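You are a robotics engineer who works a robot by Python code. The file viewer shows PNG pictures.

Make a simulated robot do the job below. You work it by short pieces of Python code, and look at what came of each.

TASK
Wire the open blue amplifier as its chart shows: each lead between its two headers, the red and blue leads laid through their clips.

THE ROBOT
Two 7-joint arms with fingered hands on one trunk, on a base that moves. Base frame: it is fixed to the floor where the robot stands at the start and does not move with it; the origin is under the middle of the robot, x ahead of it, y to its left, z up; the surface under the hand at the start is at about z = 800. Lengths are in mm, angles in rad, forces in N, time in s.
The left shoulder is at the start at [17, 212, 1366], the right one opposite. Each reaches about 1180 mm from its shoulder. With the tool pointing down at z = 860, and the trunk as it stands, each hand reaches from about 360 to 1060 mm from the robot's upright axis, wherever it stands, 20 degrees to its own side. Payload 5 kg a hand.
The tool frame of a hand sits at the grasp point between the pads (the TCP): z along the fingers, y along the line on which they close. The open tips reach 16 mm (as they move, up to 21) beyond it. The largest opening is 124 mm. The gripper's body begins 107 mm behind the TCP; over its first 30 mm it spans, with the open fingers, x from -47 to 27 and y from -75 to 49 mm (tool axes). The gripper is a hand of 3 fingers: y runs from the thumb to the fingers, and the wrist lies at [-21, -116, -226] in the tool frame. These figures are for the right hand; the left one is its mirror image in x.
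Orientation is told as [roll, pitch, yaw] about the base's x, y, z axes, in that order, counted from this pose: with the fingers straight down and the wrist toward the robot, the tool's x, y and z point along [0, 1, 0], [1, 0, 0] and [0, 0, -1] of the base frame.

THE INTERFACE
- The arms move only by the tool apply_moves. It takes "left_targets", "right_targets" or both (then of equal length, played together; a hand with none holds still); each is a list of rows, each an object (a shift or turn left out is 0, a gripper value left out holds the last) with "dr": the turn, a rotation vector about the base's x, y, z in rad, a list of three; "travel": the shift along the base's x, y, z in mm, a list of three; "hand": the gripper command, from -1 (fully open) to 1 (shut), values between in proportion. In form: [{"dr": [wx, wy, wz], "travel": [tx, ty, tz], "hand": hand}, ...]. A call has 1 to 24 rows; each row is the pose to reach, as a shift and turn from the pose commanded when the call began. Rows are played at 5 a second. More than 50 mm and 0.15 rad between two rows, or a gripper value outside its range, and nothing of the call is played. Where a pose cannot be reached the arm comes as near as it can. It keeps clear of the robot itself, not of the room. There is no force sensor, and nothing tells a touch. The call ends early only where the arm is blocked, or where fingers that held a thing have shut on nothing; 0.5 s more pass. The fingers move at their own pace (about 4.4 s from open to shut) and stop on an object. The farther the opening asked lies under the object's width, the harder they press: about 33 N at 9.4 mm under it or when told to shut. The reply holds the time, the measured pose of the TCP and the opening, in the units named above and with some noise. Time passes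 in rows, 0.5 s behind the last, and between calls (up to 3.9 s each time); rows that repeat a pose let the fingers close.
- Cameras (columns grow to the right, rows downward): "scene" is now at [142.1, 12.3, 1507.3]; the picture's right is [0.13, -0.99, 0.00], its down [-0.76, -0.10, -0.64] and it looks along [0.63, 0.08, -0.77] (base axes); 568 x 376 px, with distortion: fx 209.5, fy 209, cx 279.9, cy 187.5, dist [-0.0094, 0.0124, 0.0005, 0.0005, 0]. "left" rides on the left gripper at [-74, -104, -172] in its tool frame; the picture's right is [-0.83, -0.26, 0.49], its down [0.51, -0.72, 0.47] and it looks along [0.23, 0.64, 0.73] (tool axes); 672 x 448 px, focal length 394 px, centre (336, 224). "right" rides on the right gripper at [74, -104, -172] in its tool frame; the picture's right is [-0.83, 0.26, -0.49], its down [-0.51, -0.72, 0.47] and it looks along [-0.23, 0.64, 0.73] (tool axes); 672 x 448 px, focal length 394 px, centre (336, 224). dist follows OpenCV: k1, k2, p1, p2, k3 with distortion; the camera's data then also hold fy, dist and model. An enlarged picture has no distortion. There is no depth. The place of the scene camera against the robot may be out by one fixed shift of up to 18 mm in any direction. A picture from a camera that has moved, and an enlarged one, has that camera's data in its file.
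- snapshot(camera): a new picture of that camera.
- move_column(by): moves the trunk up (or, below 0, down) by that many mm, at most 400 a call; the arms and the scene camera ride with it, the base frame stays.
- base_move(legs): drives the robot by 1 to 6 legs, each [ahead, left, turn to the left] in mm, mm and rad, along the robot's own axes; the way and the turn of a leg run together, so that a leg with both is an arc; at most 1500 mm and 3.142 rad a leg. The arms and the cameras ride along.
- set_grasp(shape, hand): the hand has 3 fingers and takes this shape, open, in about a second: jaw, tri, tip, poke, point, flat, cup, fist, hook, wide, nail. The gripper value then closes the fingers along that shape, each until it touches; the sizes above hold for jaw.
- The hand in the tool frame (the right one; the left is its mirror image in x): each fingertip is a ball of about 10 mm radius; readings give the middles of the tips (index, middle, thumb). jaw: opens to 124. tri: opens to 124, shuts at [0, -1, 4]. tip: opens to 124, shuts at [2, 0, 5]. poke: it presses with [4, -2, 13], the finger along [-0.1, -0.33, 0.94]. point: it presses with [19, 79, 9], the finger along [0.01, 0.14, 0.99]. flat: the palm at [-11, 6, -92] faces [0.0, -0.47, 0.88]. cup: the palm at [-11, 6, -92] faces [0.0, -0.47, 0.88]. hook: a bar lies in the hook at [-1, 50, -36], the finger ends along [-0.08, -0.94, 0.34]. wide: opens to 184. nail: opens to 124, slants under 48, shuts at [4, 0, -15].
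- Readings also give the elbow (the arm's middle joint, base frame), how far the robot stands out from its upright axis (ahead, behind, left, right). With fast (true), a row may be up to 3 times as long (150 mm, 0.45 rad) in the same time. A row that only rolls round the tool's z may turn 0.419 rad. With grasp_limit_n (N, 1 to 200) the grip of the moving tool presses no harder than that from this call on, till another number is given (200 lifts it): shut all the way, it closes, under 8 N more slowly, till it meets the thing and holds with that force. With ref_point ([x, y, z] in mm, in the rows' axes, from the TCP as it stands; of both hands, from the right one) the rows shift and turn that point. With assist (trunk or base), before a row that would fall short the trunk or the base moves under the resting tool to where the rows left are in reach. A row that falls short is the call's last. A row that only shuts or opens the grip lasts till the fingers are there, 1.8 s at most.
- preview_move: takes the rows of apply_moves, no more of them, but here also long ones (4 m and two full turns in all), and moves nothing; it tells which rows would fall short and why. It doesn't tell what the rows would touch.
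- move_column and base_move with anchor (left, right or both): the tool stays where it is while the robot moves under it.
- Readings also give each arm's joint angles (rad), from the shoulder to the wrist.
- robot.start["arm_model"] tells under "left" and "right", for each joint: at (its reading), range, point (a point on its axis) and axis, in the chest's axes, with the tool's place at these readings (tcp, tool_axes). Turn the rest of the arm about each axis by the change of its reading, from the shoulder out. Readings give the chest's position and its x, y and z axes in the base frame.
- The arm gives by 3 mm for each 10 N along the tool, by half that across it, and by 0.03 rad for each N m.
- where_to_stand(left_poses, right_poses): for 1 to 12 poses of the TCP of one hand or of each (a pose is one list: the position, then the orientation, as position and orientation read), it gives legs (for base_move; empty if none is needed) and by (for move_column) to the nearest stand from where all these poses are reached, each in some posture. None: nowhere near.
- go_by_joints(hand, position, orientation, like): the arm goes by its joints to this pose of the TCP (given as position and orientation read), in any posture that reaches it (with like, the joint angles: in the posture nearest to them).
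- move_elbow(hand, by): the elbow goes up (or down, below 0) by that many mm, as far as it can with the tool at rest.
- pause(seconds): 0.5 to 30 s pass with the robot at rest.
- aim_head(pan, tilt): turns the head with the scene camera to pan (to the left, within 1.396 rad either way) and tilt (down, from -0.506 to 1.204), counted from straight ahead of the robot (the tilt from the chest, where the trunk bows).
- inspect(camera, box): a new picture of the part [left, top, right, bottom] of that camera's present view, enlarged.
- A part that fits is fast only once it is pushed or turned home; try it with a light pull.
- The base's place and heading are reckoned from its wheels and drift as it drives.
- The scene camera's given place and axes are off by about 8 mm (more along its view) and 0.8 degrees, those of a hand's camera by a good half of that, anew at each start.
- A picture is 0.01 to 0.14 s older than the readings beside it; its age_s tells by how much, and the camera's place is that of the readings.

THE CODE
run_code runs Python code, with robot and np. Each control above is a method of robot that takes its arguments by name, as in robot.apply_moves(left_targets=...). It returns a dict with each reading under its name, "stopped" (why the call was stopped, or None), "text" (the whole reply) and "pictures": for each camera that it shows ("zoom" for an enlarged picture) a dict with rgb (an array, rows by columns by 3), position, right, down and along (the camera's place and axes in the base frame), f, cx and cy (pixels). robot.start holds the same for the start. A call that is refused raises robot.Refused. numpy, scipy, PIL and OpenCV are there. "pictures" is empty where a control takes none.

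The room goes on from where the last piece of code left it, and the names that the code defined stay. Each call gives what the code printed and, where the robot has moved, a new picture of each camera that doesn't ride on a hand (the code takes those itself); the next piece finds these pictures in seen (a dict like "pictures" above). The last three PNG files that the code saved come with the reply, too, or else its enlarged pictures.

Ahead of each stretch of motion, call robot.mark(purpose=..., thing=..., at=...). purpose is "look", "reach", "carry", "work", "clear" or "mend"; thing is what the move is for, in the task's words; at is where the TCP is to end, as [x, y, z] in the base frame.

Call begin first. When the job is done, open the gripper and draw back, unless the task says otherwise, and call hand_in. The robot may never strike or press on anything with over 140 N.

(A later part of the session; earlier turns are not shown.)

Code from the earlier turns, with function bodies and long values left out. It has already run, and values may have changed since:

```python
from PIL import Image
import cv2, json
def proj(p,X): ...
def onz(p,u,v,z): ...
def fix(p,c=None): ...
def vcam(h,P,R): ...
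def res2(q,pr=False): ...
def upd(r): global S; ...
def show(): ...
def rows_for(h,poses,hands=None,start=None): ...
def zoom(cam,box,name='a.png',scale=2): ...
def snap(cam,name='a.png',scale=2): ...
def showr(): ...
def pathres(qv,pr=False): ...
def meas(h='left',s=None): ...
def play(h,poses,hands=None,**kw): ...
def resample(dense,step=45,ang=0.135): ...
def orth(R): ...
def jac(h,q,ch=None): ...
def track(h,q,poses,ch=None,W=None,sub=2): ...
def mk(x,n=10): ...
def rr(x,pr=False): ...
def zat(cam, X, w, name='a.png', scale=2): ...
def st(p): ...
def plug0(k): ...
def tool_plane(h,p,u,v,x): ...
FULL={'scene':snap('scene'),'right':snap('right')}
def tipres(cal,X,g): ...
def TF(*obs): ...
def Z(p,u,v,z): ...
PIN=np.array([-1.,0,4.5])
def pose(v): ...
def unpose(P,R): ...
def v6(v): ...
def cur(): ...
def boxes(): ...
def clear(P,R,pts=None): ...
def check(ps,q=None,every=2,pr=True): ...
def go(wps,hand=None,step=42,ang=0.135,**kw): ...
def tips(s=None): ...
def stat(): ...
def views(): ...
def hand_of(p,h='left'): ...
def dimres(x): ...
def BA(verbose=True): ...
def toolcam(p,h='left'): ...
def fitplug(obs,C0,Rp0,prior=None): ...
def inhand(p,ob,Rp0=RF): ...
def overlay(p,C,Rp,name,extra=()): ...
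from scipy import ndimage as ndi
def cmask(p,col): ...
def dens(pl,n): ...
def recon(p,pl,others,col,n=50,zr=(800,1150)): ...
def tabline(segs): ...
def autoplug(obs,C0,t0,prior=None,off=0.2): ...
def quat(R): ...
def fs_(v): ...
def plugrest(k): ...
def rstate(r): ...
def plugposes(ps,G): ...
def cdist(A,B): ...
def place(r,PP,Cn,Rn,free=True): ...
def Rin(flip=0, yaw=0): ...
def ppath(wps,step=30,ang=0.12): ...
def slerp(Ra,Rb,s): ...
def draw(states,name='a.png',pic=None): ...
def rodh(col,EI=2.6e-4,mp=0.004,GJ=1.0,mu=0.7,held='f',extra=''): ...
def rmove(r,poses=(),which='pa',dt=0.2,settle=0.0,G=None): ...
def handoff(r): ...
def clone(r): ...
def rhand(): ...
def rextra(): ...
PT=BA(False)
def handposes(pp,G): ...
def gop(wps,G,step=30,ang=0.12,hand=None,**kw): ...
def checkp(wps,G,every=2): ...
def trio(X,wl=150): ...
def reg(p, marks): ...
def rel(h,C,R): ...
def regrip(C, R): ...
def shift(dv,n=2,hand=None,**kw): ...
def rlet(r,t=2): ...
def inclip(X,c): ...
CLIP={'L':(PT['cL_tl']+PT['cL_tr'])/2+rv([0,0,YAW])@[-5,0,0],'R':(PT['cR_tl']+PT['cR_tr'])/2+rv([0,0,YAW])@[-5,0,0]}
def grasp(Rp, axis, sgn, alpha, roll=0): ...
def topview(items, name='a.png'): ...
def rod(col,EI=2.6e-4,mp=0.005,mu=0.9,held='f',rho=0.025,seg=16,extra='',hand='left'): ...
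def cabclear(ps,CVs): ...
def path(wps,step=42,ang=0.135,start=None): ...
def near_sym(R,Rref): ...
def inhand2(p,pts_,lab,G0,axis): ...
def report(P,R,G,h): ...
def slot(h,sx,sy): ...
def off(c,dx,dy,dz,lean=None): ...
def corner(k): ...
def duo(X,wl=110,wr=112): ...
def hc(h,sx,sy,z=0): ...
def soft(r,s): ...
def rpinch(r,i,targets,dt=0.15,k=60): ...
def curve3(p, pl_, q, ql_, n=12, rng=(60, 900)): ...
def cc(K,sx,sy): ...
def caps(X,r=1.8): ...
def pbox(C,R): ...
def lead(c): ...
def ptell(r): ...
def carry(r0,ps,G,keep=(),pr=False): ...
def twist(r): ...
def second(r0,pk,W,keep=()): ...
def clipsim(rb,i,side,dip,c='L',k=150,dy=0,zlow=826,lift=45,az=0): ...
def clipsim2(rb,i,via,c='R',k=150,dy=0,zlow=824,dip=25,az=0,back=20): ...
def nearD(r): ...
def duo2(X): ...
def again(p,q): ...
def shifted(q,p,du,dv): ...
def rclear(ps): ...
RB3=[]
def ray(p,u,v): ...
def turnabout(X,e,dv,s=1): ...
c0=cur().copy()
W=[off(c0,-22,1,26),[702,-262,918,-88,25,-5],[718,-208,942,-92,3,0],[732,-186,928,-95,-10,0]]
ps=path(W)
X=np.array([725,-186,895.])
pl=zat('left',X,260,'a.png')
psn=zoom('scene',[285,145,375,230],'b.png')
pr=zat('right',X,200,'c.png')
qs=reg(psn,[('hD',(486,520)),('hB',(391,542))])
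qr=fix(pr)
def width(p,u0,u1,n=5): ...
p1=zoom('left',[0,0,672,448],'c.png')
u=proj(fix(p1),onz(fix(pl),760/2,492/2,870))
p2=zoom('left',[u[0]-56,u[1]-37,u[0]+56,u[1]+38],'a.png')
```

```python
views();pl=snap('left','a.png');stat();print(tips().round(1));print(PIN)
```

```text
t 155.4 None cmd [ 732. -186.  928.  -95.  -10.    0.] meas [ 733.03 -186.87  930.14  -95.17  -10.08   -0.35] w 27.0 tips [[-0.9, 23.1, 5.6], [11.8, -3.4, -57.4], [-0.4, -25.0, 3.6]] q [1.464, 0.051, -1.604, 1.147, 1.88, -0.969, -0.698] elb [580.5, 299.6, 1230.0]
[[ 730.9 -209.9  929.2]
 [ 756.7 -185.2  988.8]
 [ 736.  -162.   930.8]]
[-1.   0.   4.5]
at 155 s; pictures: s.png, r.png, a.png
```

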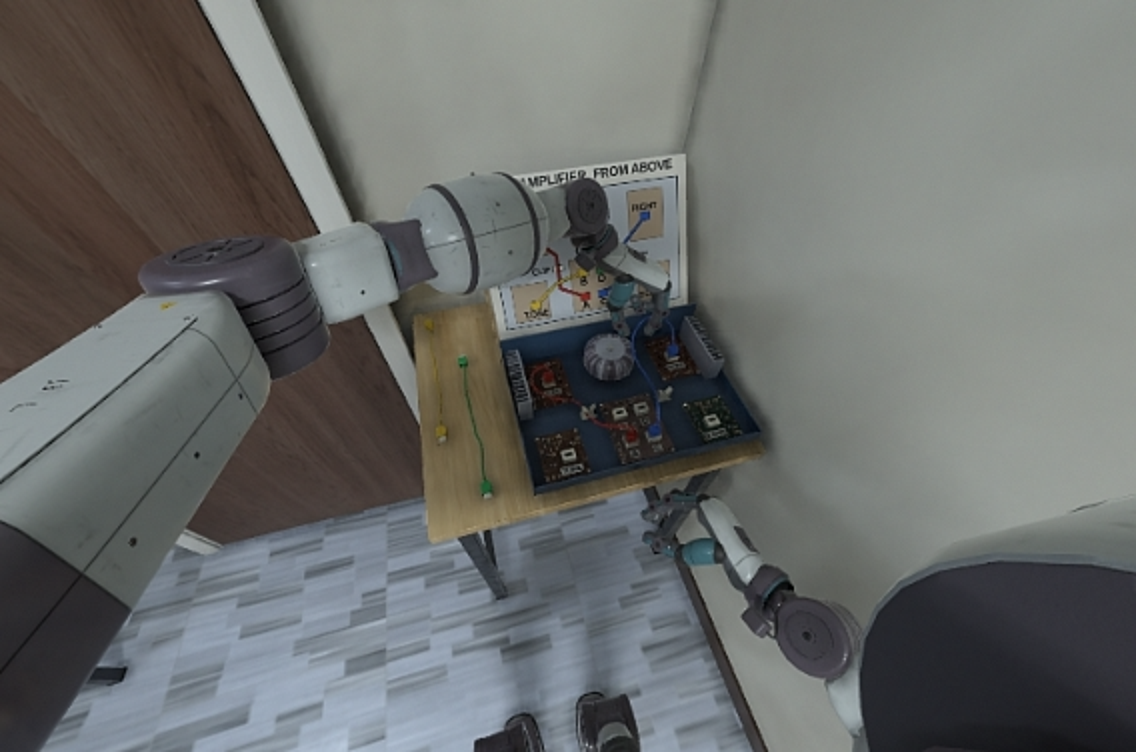

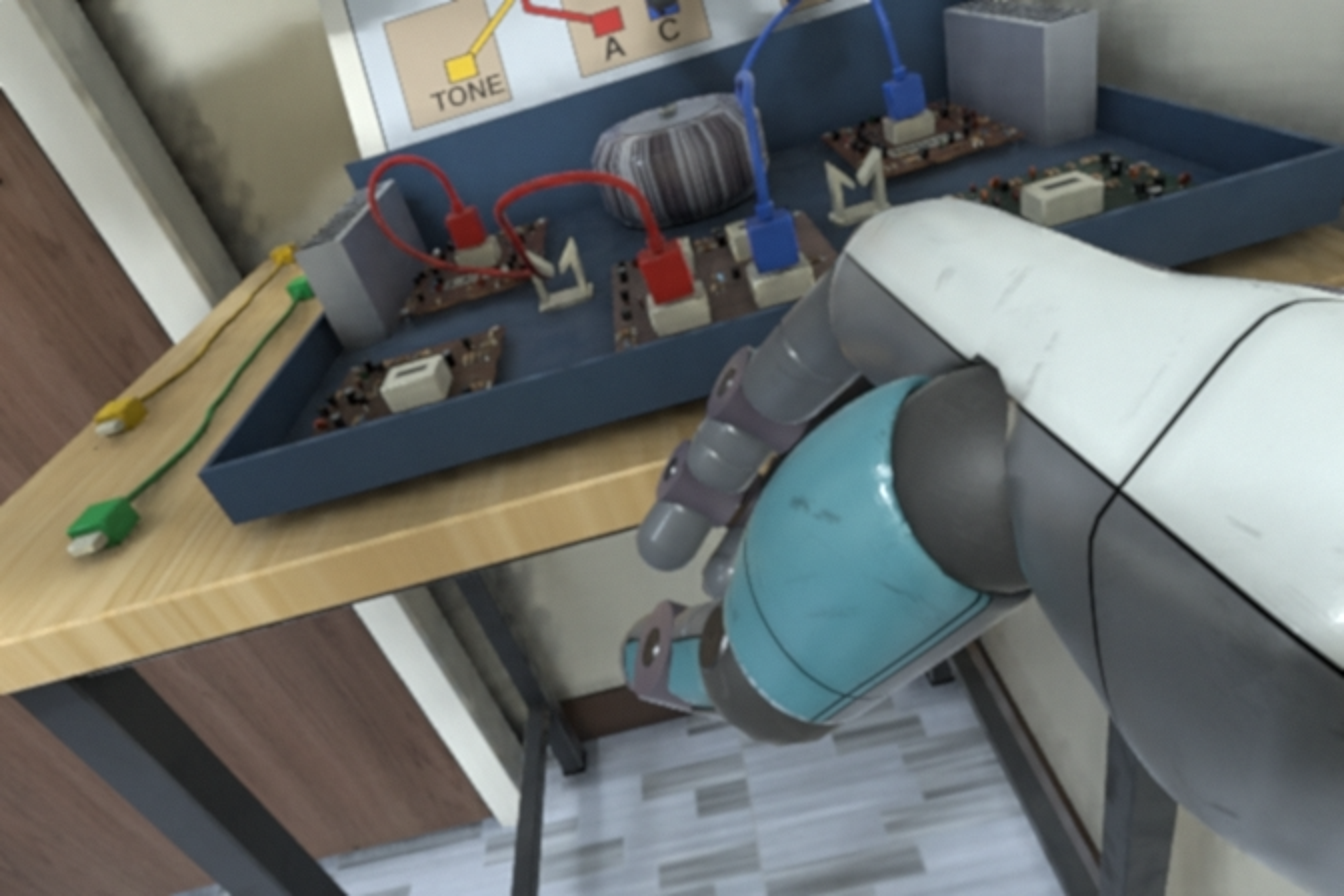

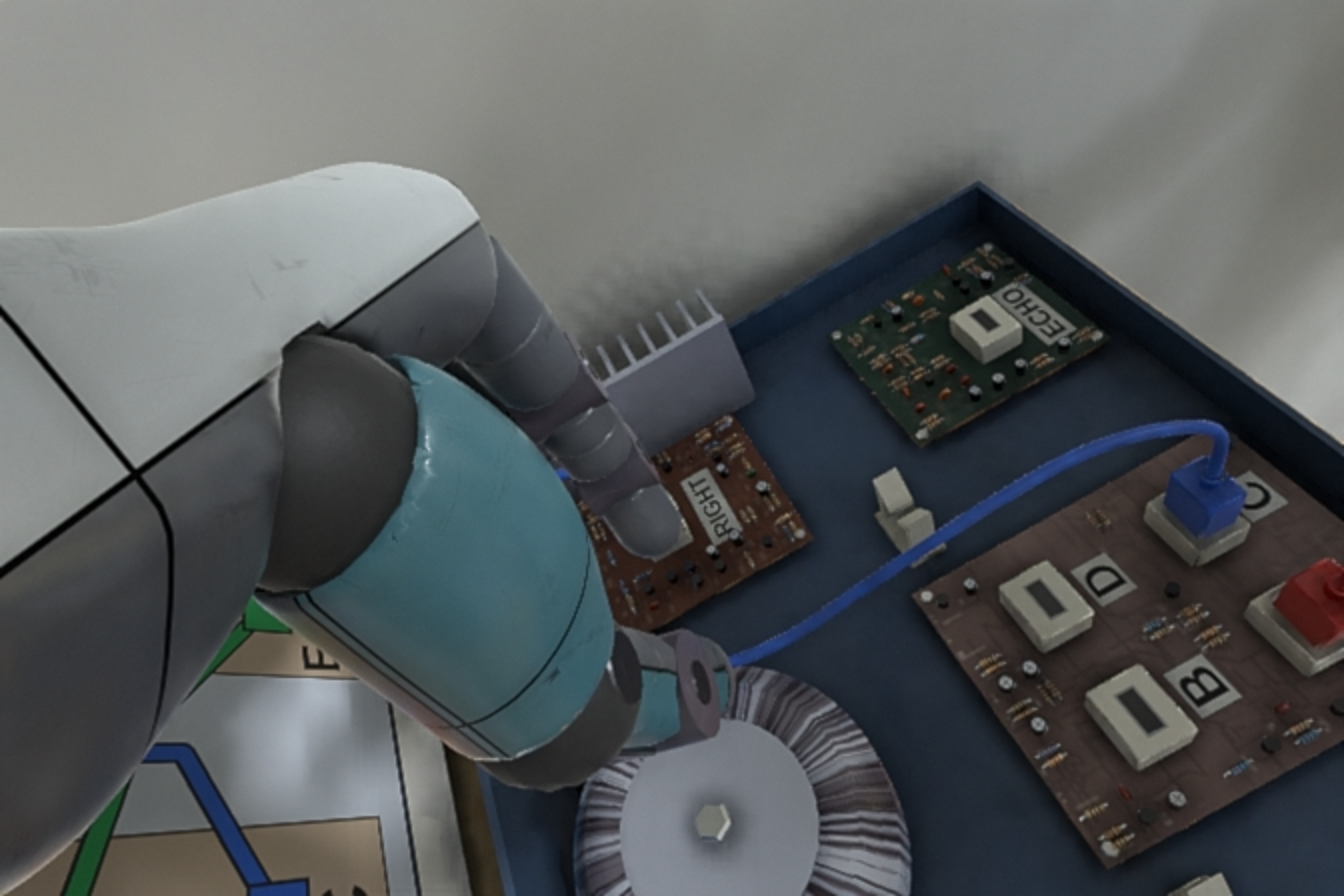

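```python
print(pl['position'],FULL['right']['position'],FULL['scene']['position'])
for a,(o,dd) in width(p2,(460,528),(800,385),5)+width(p2,(800,385),(1330,35),6):
    print(round(a*1000,2),[ (o+dd*D/a).round(1) for D in (3.9,4.0,4.1)])
Image.fromarray(cv2.resize(np.asarray(p2['rgb']).astype(np.uint8),None,fx=2,fy=2)).save('a.png')
print(p2['position'])
```

```text
[ 701.7  -79.2 1116.1] [ 260.5 -147.1  952.6] [ 243.2   76.  1503.8]
15.71 [array([ 727.9, -184.8,  893. ]), array([ 728.6, -187.5,  887.3]), array([ 729.3, -190.2,  881.5])]
15.24 [array([ 724. , -187.7,  885.3]), array([ 724.6, -190.5,  879.4]), array([ 725.1, -193.3,  873.5])]
15.24 [array([ 719.2, -187.4,  884.8]), array([ 719.7, -190.2,  878.8]), array([ 720.1, -193. ,  872.9])]
15.2 [array([ 714.4, -187.5,  883.8]), array([ 714.8, -190.3,  877.9]), array([ 715.1, -193.1,  871.9])]
15.36 [array([ 709.5, -186.4,  886.1]), array([ 709.7, -189.2,  880.2]), array([ 709.9, -191.9,  874.3])]
15.31 [array([ 709.5, -186.8,  885.3]), array([ 709.7, -189.6,  879.4]), array([ 709.9, -192.3,  873.5])]
15.3 [array([ 702.9, -187.2,  885.2]), array([ 703. , -190. ,  879.3]), array([ 703. , -192.8,  873.4])]
15.41 [array([ 696.4, -187. ,  887.1]), array([ 696.2, -189.8,  881.3]), array([ 696.1, -192.5,  875.4])]
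15.55 [array([ 690. , -186.6,  889.7]), array([ 689.7, -189.3,  883.9]), array([ 689.4, -192.1,  878.1])]
15.68 [array([ 683.7, -186.1,  892.3]), array([ 683.2, -188.9,  886.5]), array([ 682.8, -191.6,  880.8])]
10.73 [array([ 666.2, -236.7,  790.5]), array([ 665.3, -240.8,  782.1]), array([ 664.4, -244.8,  773.8])]
[ 701.7  -79.2 1116.1]
at 155 s; pictures: a.png
```

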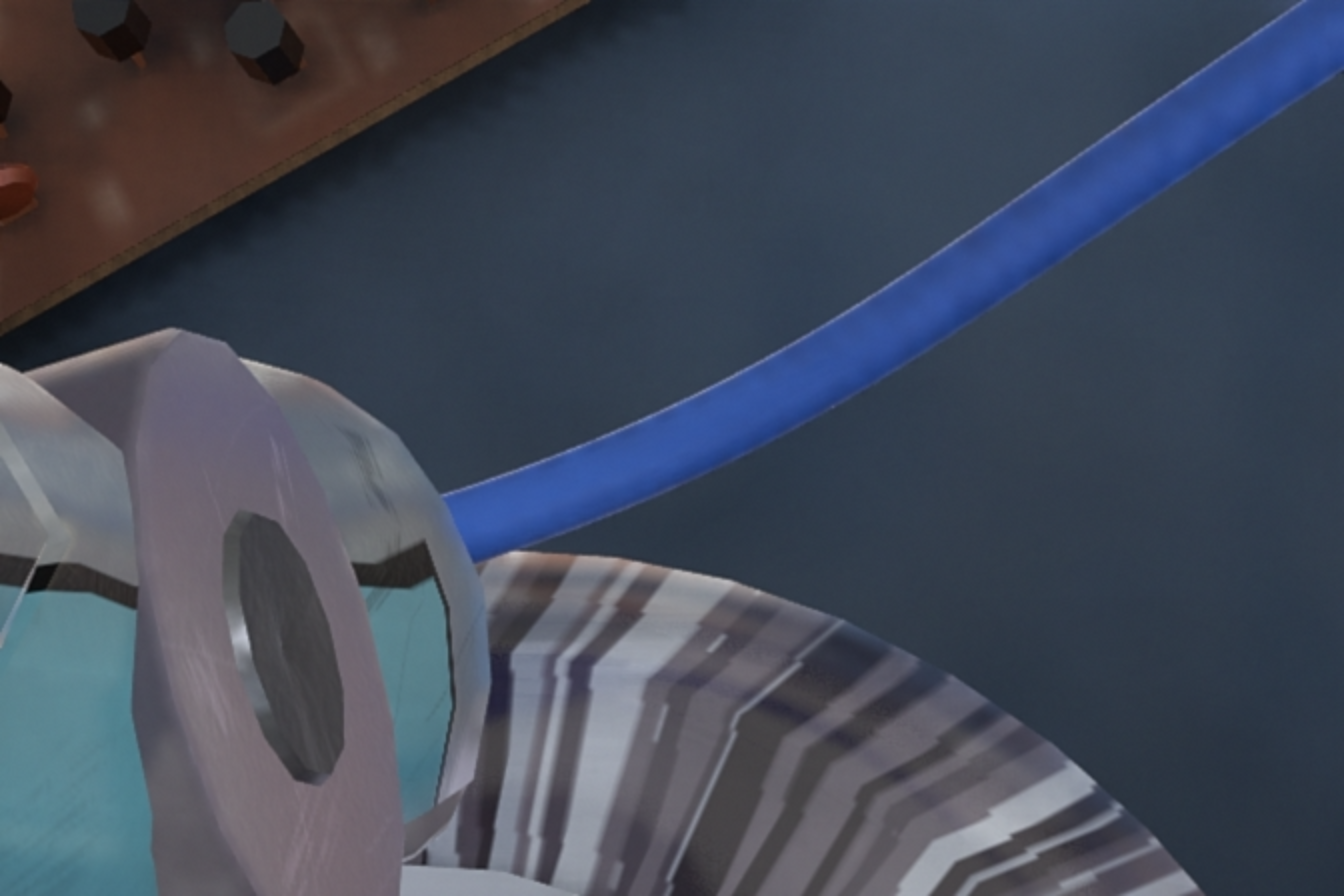

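```python
pa=zat('left',[680,-195,850],260,'a.png');pc=zat('right',[690,-195,860],130,'c.png');pb=zat('scene',[690,-200,870],56,'b.png')
```

```text
at 155 s; pictures: a.png, c.png, b.png
```

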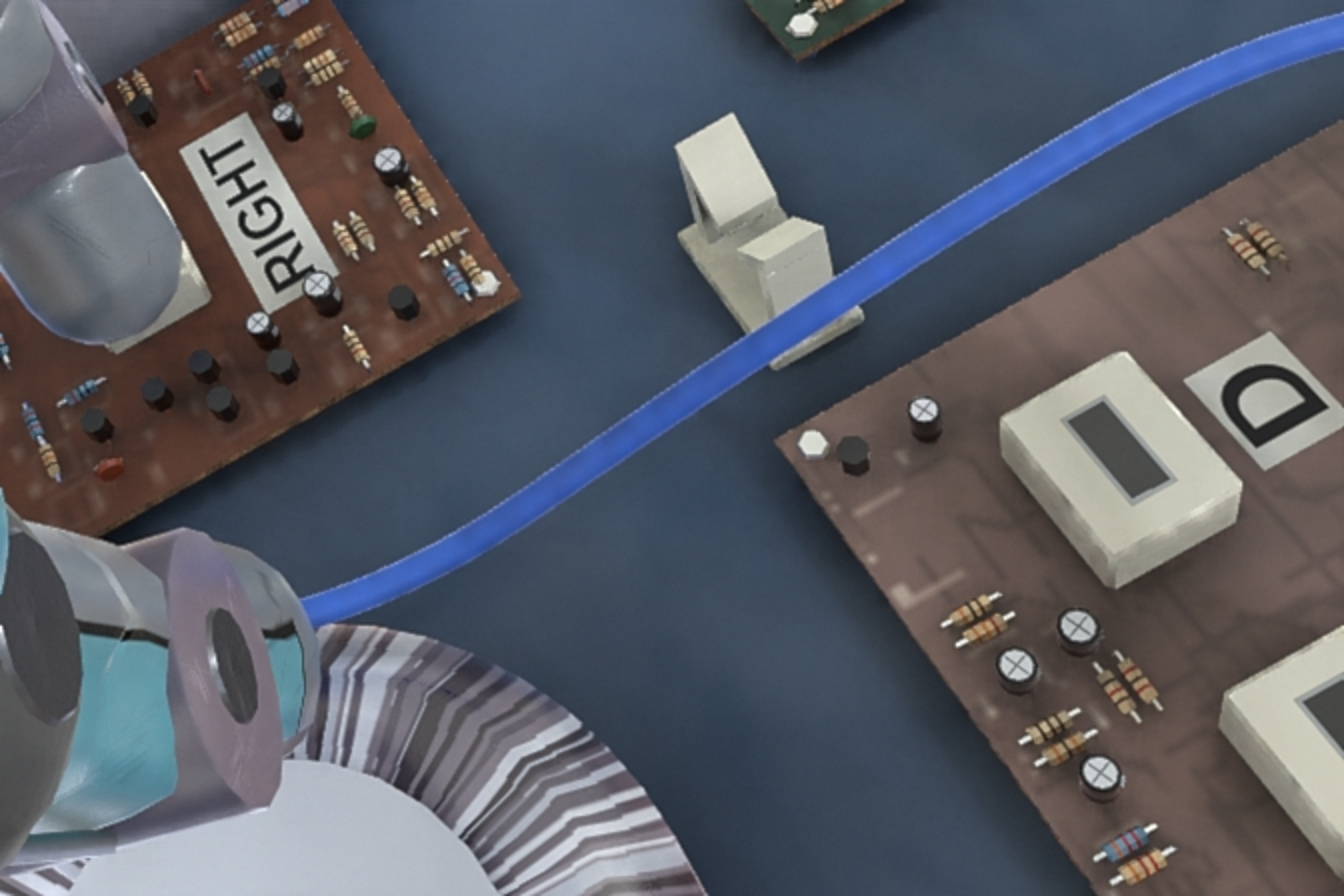

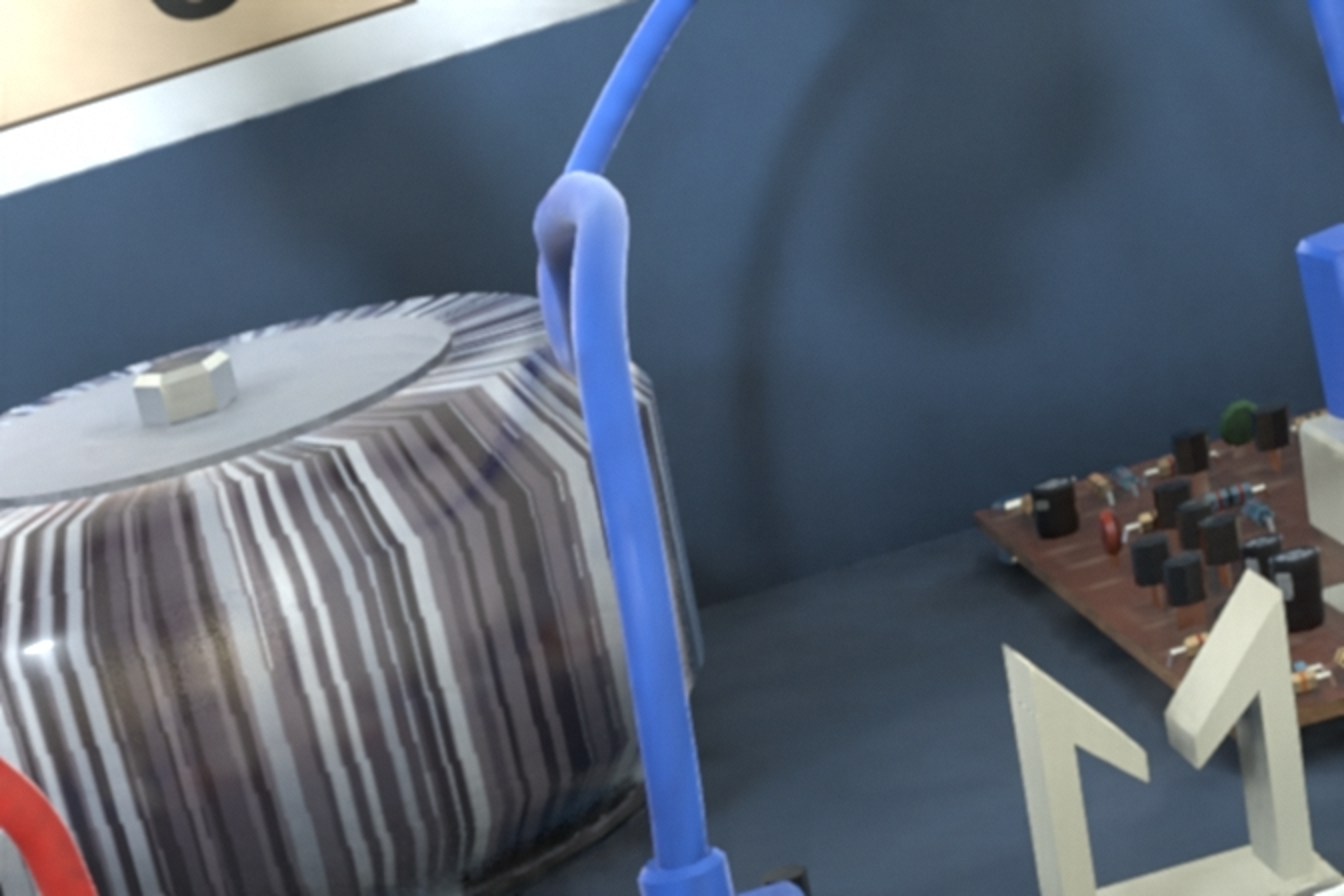

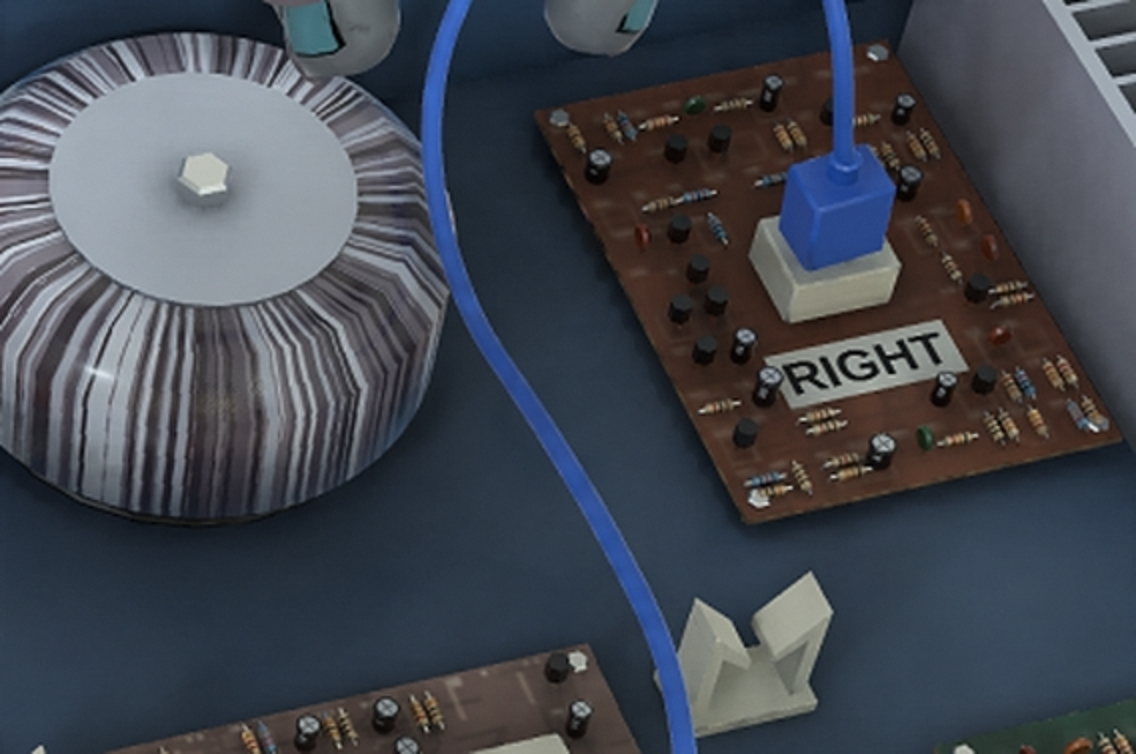

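```python
KR=CLIP['R']
for sx in(-1,1):
  for sy in(-1,1): print(sx,sy,'slot',(proj(fix(pa),slot('hD',sx,sy))*2).round(),'clipL',(proj(fix(pa),cc(KR,sx,sy))*2).round(),'clipR',(proj(fix(pc),cc(KR,sx,sy))*2).round(),'clipS',(proj(fix(pb),cc(KR,sx,sy))*2).round())
print([k for k in PT])
```

```text
-1 -1 slot [1103.  394.] clipL [732. 113.] clipR [1275.  601.] clipS [834. 608.]
-1 1 slot [1175.  478.] clipL [823. 226.] clipR [1024.  675.] clipS [719. 634.]
1 -1 slot [1061.  417.] clipL [675. 145.] clipR [1243.  579.] clipS [813. 567.]
1 1 slot [1132.  502.] clipL [763. 260.] clipR [998. 651.] clipS [698. 593.]
['b_lFL', 'b_lFR', 'b_lNL', 'b_lNR', 'b_mFL', 'b_mFR', 'b_rFL', 'b_rFR', 'b_rNL', 'b_rNR', 'b_tFR', 'backwall_l', 'bolt', 'cL_tl', 'cL_tr', 'cLbase_nl', 'cLbase_nr', 'cR_tl', 'cR_tr', 'chart_LEFT', 'chart_LEFTtr', 'chart_bl', 'chart_main', 'chart_tone', 'chart_tone_r', 'hA', 'hB', 'hC', 'hD', 'hECHO', 'hLEFT', 'hRIGHT', 'hTONE', 'lipLf', 'lipLn', 'lipRf', 'lipRn', 'pBf_fl', 'pBf_fr', 'pBf_nl', 'pBf_nr', 'pBn_fl', 'pBn_fr', 'pBn_nl', 'pBn_nr', 'pGf_fl', 'pGf_fr', 'pGf_nl', 'pGf_nr', 'pGn_fl', 'pGn_fr', 'pGn_nl', 'pGn_nr', 'pRf_fl', 'pRf_fr', 'pRf_nl', 'pRf_nr', 'pRn_fl', 'pRn_fr', 'pRn_nl', 'pRn_nr', 'pYf_fl', 'pYf_fr', 'pYf_nl', 'pYf_nr', 'pYn_fl', 'pYn_fr', 'pYn_nl', 'pYn_nr', 'sink_fl', 'sink_fr', 'sink_nl', 'sink_nr', 't_spot', 'labA_nl', 'labA_fl']
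at 155 s; pictures: none, as the robot has not moved
```

```python
qa=reg(pa,[(slot('hD',-1,-1),(1105,395)),(slot('hD',-1,1),(1176,481)),(slot('hD',1,-1),(1063,420)),(slot('hD',1,1),(1134,505)),(cc(KR,-1,-1),(733,113)),(cc(KR,1,-1),(675,146)),(cc(KR,-1,1),(823,226)),(cc(KR,1,1),(764,261))])
qc=reg(pc,[(cc(KR,-1,-1),(1281,591)),(cc(KR,1,-1),(1248,570)),(cc(KR,1,1),(1003,644)),(cc(KR,-1,1),(1029,666))])
qb=reg(pb,[(cc(KR,-1,-1),(832,612)),(cc(KR,1,-1),(811,572)),(cc(KR,1,1),(696,598)),(cc(KR,-1,1),(717,639))])
Lp=[(310,611),(370,592),(430,564),(490,529),(560,484),(640,430),(720,377),(800,322),(900,254),(1000,191),(1100,133),(1200,81),(1300,42)]
Sp=[(458,0),(443,50),(433,110),(436,180),(447,250),(470,310),(505,370),(550,440),(590,510),(625,575),(655,640),(675,700),(686,750)]
print(curve3(qa,Lp,qb,Sp,14).round(1))
im=cv2.resize(np.asarray(pc['rgb']).astype(np.uint8),None,fx=2,fy=2)
for u,col in zip(Lp[:5],[(255,0,0),(255,128,0),(255,255,0),(0,255,0),(0,255,255)]):
    for z in (860,865,870,875,880,885,890):
        X=onz(qa,u[0]/2,u[1]/2,z);U=proj(qc,X)*2;cv2.circle(im,(int(U[0]),int(U[1])),2,col,-1)
        if z in(870,880):print(u,X.round(1),U.round())
Image.fromarray(cv2.resize(im[120:480,420:780],None,fx=3,fy=3)).save('c.png')
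```

```text
left reg [ 0.05 -0.12  0.47 -0.   -0.14 -0.32] res [-0.19  0.27  0.49 -0.62 -0.29 -0.39 -0.36 -0.4  -0.05  0.29  0.33  0.05
  0.39  0.65 -0.28  0.21]
right reg [-0.28  0.43  0.24 -0.62 -0.47  0.16] res [-0.34  0.53  0.35  0.02 -0.05 -0.6  -0.03  0.16]
scene reg [ 0.1  -0.25 -0.02  0.72  0.32 -0.15] res [ 0.2   0.23 -0.   -0.04  0.02 -0.15 -0.15 -0.2 ]
[[ 731.6 -189.3  871.     0.1]
 [ 723.3 -205.5  831.5    0.1]
 [ 709.8 -193.1  858.9    0. ]
 [ 698.4 -190.2  867.3    0. ]
 [ 680.4 -236.7  769.9    0.1]
 [ 668.2 -224.5  799.4    0.1]
 [ 665.9 -190.4  874.8    0. ]
 [ 670.3 -156.4  948.5    0.3]
 [ 665.  -153.   957.2    0.3]
 [ 660.  -150.2  964.3    0.3]
 [ 655.1 -147.7  970.     0. ]
 [ 650.6 -145.5  974.8    0.4]
 [ 621.4 -171.2  922.     0. ]
 [ 628.1 -155.   953.1    0.2]]
(310, 611) [ 731.8 -189.8  870. ] [551. 287.]
(310, 611) [ 730.6 -185.1  880. ] [490. 204.]
(370, 592) [ 723.8 -188.3  870. ] [546. 302.]
(370, 592) [ 723.  -183.7  880. ] [485. 218.]
(430, 564) [ 715.5 -187.8  870. ] [552. 316.]
(430, 564) [ 715.  -183.3  880. ] [489. 230.]
(490, 529) [ 706.7 -188.2  870. ] [566. 329.]
(490, 529) [ 706.6 -183.7  880. ] [502. 240.]
(560, 484) [ 696.3 -189.2  870. ] [588. 343.]
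(560, 484) [ 696.6 -184.6  880. ] [522. 252.]
at 155 s; pictures: c.png
```

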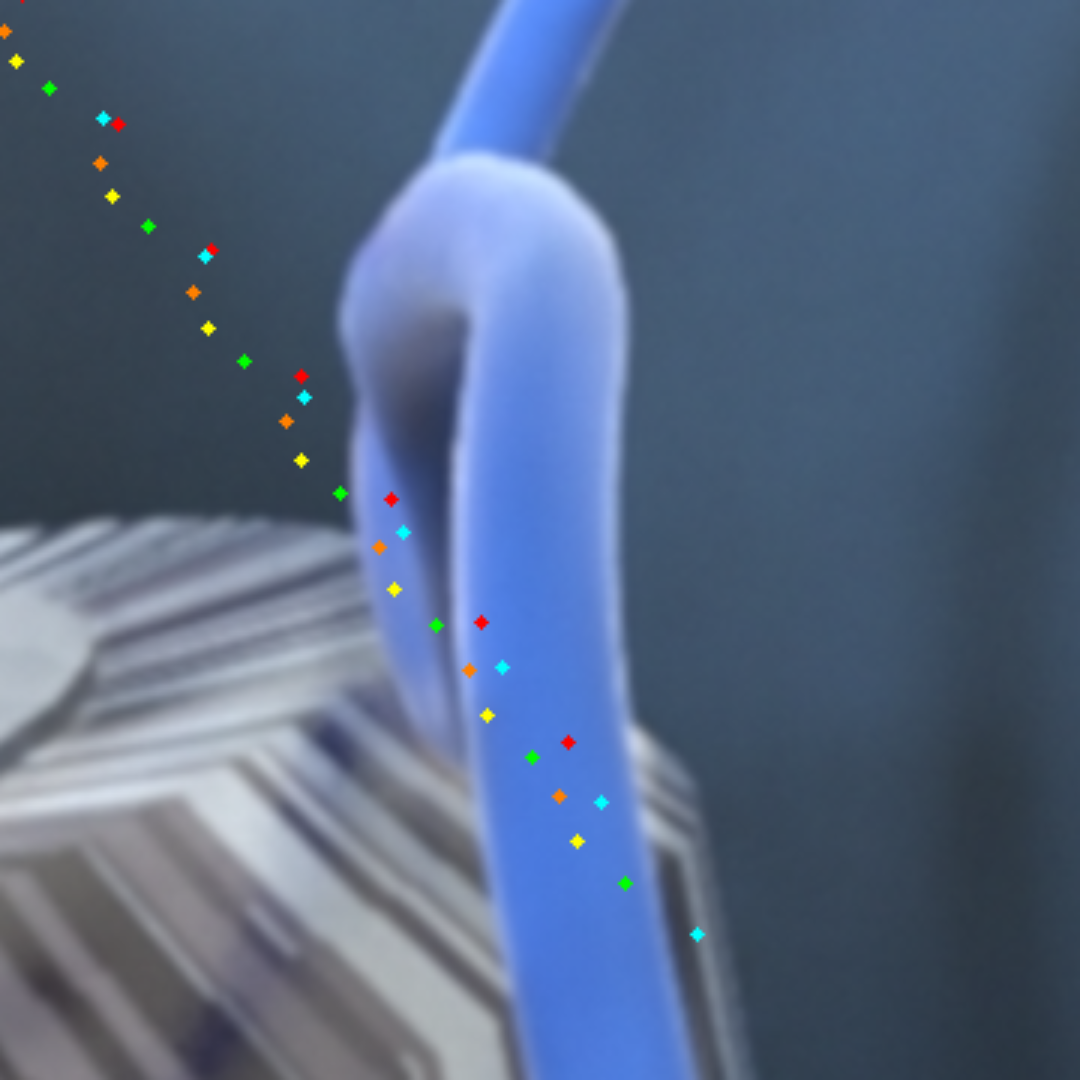

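```python
X=rstate(RB3[2])[0];print(RB3[2]['n']);sl=np.r_[0,np.cumsum(np.linalg.norm(np.diff(X,axis=0),axis=1))];print(np.c_[np.arange(len(X)),sl,X].round().astype(int).tolist())
import time;t0=time.time();its=[]
for i in (17,18,19,20):
    r=clipsim2(RB3[2],i,[[700,-225,890,0,10]],dy=-4,dip=15,back=22);its.append((rstate(r),None))
print(time.time()-t0);topview(its)
```

```text
25
[[0, 0, 567, -177, 854], [1, 16, 570, -176, 869], [2, 31, 579, -176, 882], [3, 47, 592, -177, 891], [4, 63, 607, -177, 895], [5, 78, 623, -176, 897], [6, 94, 638, -174, 897], [7, 110, 654, -171, 896], [8, 125, 669, -169, 893], [9, 141, 684, -168, 890], [10, 157, 699, -168, 885], [11, 173, 714, -168, 882], [12, 188, 730, -170, 880], [13, 204, 745, -173, 883], [14, 220, 759, -180, 887], [15, 235, 771, -188, 892], [16, 251, 780, -200, 897], [17, 267, 785, -213, 903], [18, 282, 786, -228, 908], [19, 298, 784, -244, 910], [20, 314, 777, -258, 909], [21, 329, 766, -267, 904], [22, 345, 756, -276, 895], [23, 361, 748, -282, 883], [24, 376, 742, -285, 869], [25, 392, 740, -284, 853]]
17 0 above [([-3.5, 11.5], 19)] down [([-6.0, -24.3], 12)] free [([-2.9, -16.9], 16)]
18 0 above [([-1.0, 11.2], 13)] down [([-3.6, -24.6], 6)] free [([-7.2, -15.3], 0)]
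19 0 above [([1.9, 11.3], 1)] down [([-1.7, -24.3], -3)] free [([-6.3, -15.0], -2)]
20 0 above [([3.4, 9.6], -5)] down [([-1.2, -24.2], -6)] free [([-6.0, -15.2], -4)]
8.871234893798828
at 155 s; pictures: a.png
```

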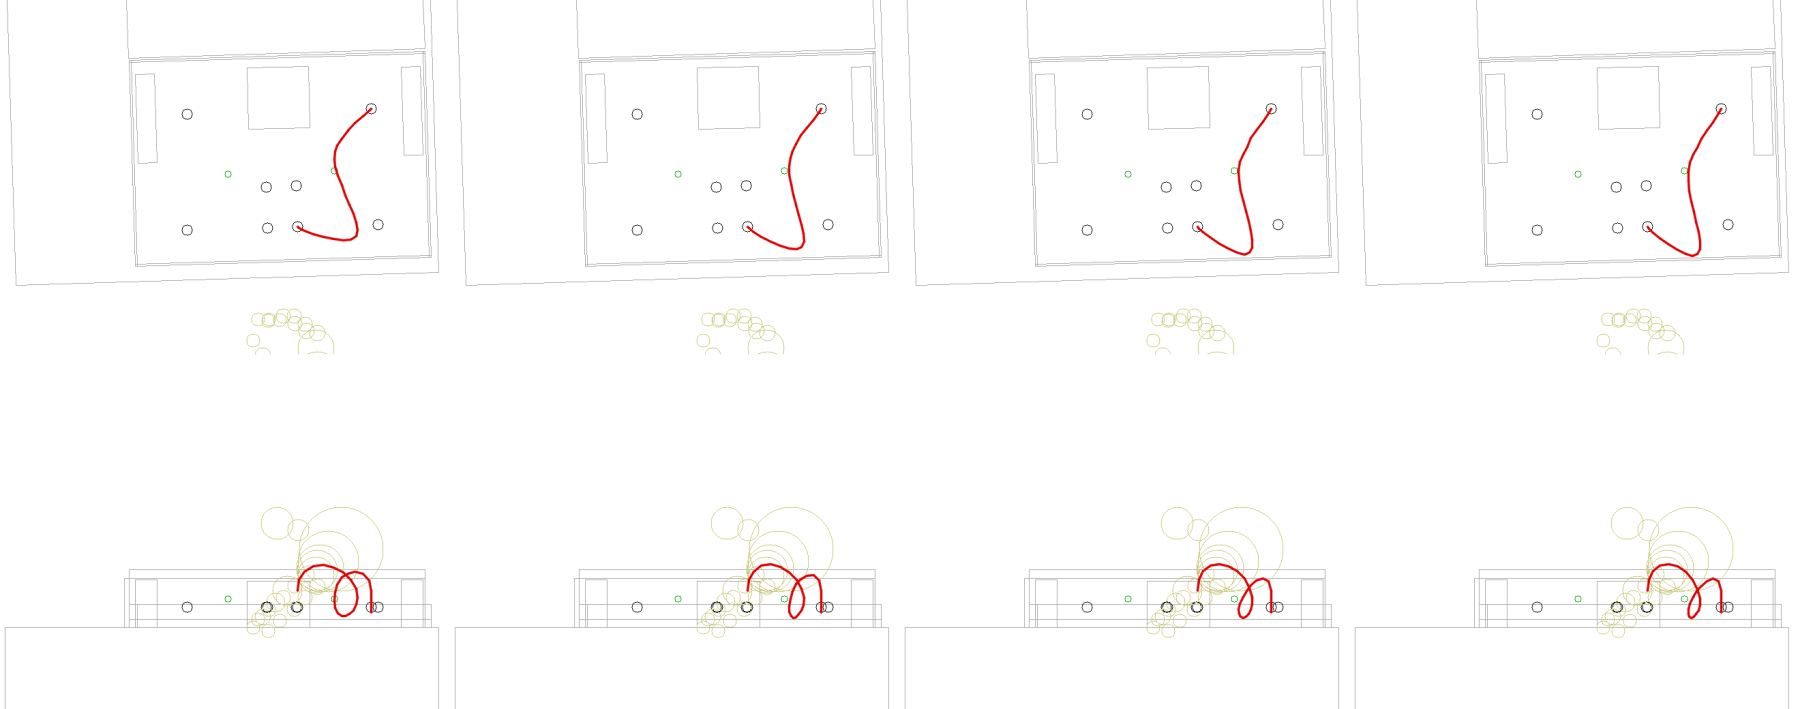

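```python
its=[];RS={}
for i in (11,12,13,14,15,16):
    r=clipsim2(RB3[2],i,[[700,-225,890,0,10]],dy=-4,dip=15,back=22);its.append((rstate(r),None));RS[i]=r
topview(its[:3],'a.png');topview(its[3:],'b.png')
CV=np.array([[567,-177,854],[570,-177,869],[579,-177,882],[592,-178,891],[607,-180,894],[623,-182,893],[645,-185,887],[666,-188,879],[696,-189,869],[707,-190,866.5],[716,-190,865],[732,-191,866],[751,-194,872],[765,-199,876],[777,-206,881]],float)
print(np.c_[CV,np.r_[0,np.cumsum(np.linalg.norm(np.diff(CV,axis=0),axis=1))]].round())
```

```text
11 0 above [([-5.2, 21.7], 17)] down [([-1.2, -5.3], -5)] free [([36.8, 44.2], -3)]
12 0 above [([-6.6, 20.3], 22)] down [([-2.2, -4.1], 0)] free [([36.7, 44.2], -3)]
13 0 above [([-6.2, 18.3], 27)] down [([-2.2, -5.3], 9)] free [([36.4, 44.1], -3)]
14 0 above [([-4.9, 16.5], 18)] down [([-1.5, -6.9], 1)] free [([-2.1, -6.6], 38)]
15 0 above [([-5.2, 14.6], 16)] down [([-1.6, -6.8], -2)] free [([-55.2, 49.6], 1)]
16 0 above [([-5.4, 12.4], 23)] down [([-1.4, -7.8], 6)] free [([-61.2, 52.0], 2)]
[[ 567. -177.  854.    0.]
 [ 570. -177.  869.   15.]
 [ 579. -177.  882.   31.]
 [ 592. -178.  891.   47.]
 [ 607. -180.  894.   62.]
 [ 623. -182.  893.   79.]
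 [ 645. -185.  887.  102.]
 [ 666. -188.  879.  124.]
 [ 696. -189.  869.  156.]
 [ 707. -190.  866.  167.]
 [ 716. -190.  865.  176.]
 [ 732. -191.  866.  192.]
 [ 751. -194.  872.  213.]
 [ 765. -199.  876.  228.]
 [ 777. -206.  881.  243.]]
at 155 s; pictures: a.png, b.png
```

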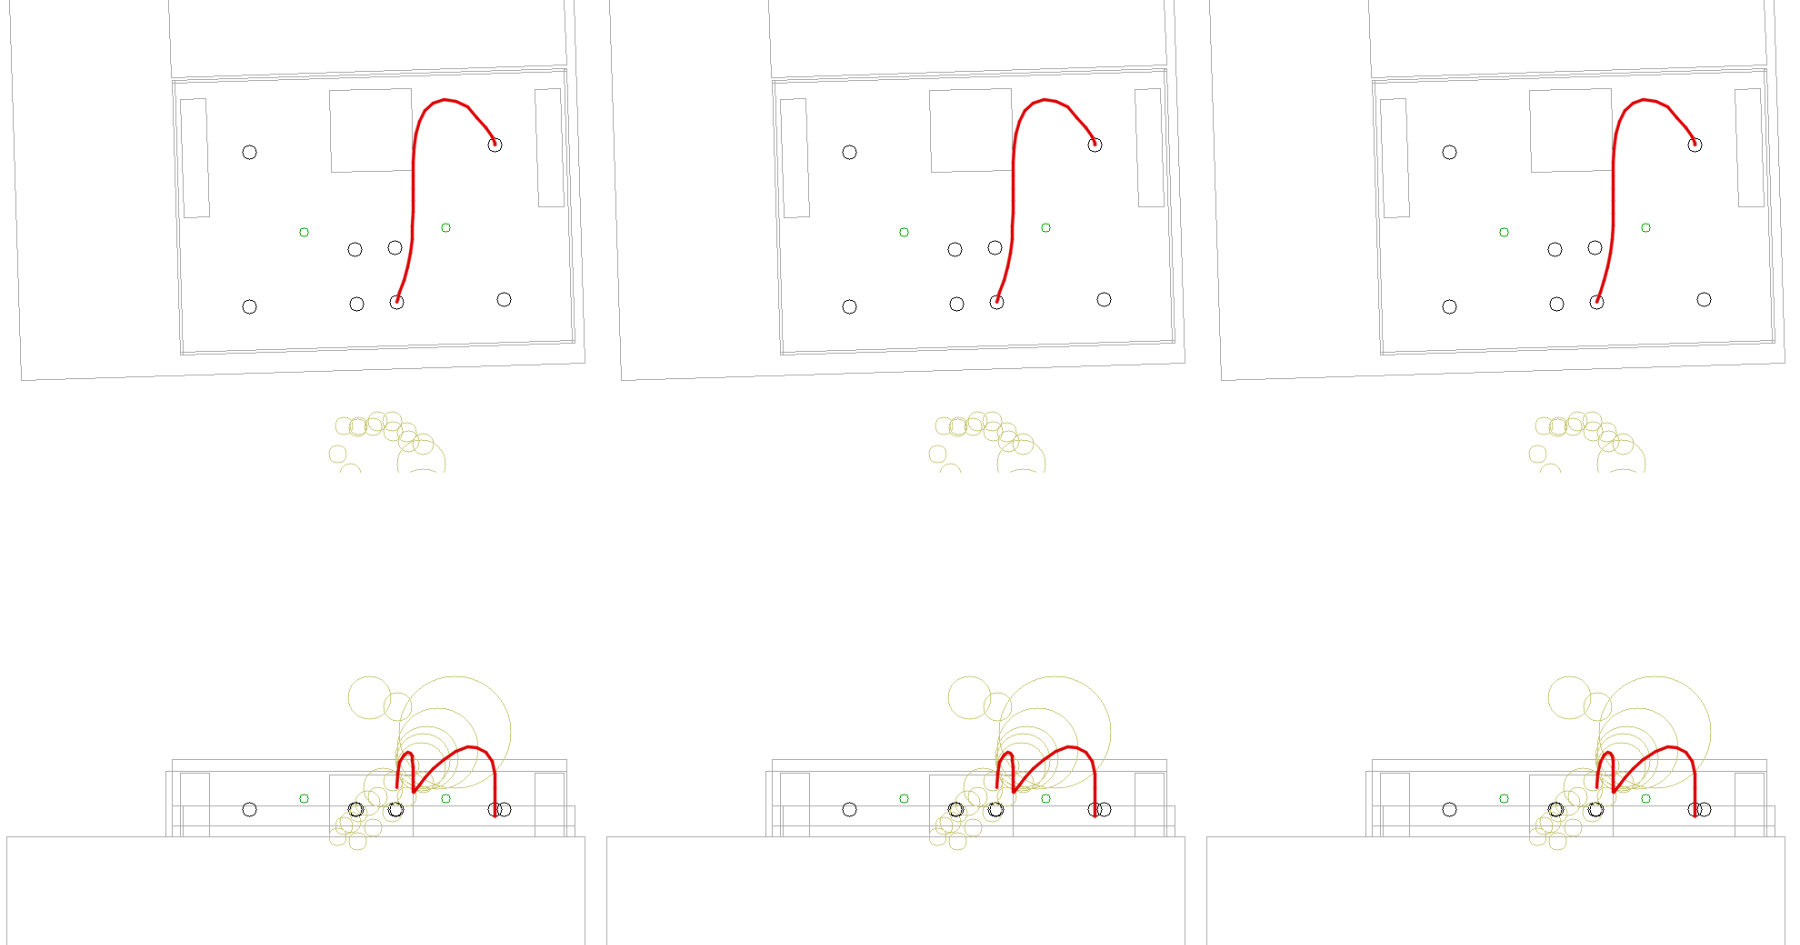

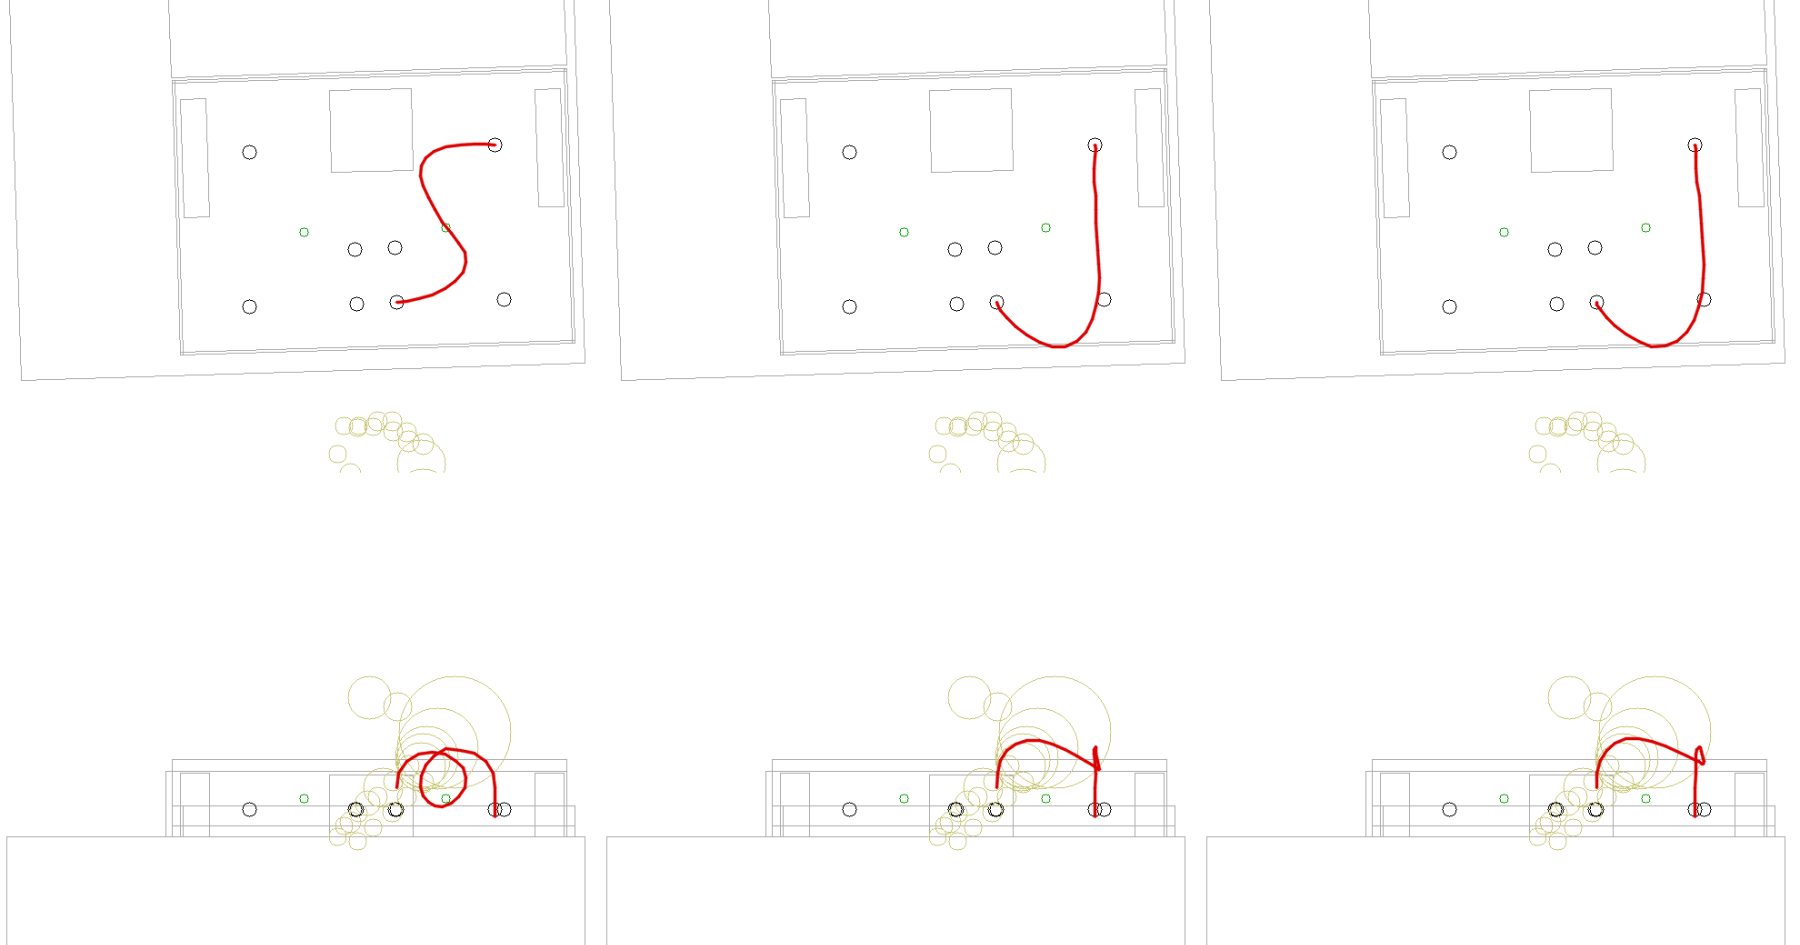

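```python
its=[];RS={}
for i in (11,12,13,14):
  for dy in(-4,4):
    r=clipsim2(RB3[2],i,[[700,-225,890,0,10]],dy=dy,dip=32,az=-15,back=18,zlow=822);its.append((rstate(r),None));RS[i,dy]=r
topview(its[0::2],'a.png');topview(its[1::2],'b.png')
```

```text
11 -15 above [([-2.6, 15.4], 16)] down [([-5.1, -22.3], 8)] free [([-5.1, -16.0], 28)]
11 -15 above [([-2.6, 15.4], 16)] down [([2.2, -22.7], 12)] free [([-2.9, -18.4], 28)]
12 -15 above [([-2.9, 13.7], 18)] down [([-5.8, -23.8], 12)] free [([-3.8, -15.7], 34)]
12 -15 above [([-2.9, 13.7], 18)] down [([1.5, -24.1], 16)] free [([-4.1, -15.5], 34)]
13 -15 above [([-1.9, 11.9], 20)] down [([-5.1, -25.4], 14)] free [([-3.4, -14.9], 33)]
13 -15 above [([-1.9, 11.9], 20)] down [([2.5, -25.6], 17)] free [([-3.2, -15.2], 33)]
14 -15 above [([-0.7, 10.9], 11)] down [([-3.3, -25.6], 3)] free [([-2.0, -14.2], 25)]
14 -15 above [([-0.7, 10.9], 11)] down [([2.3, -25.6], 12)] free [([-2.2, -14.2], 27)]
at 155 s; pictures: a.png, b.png
```

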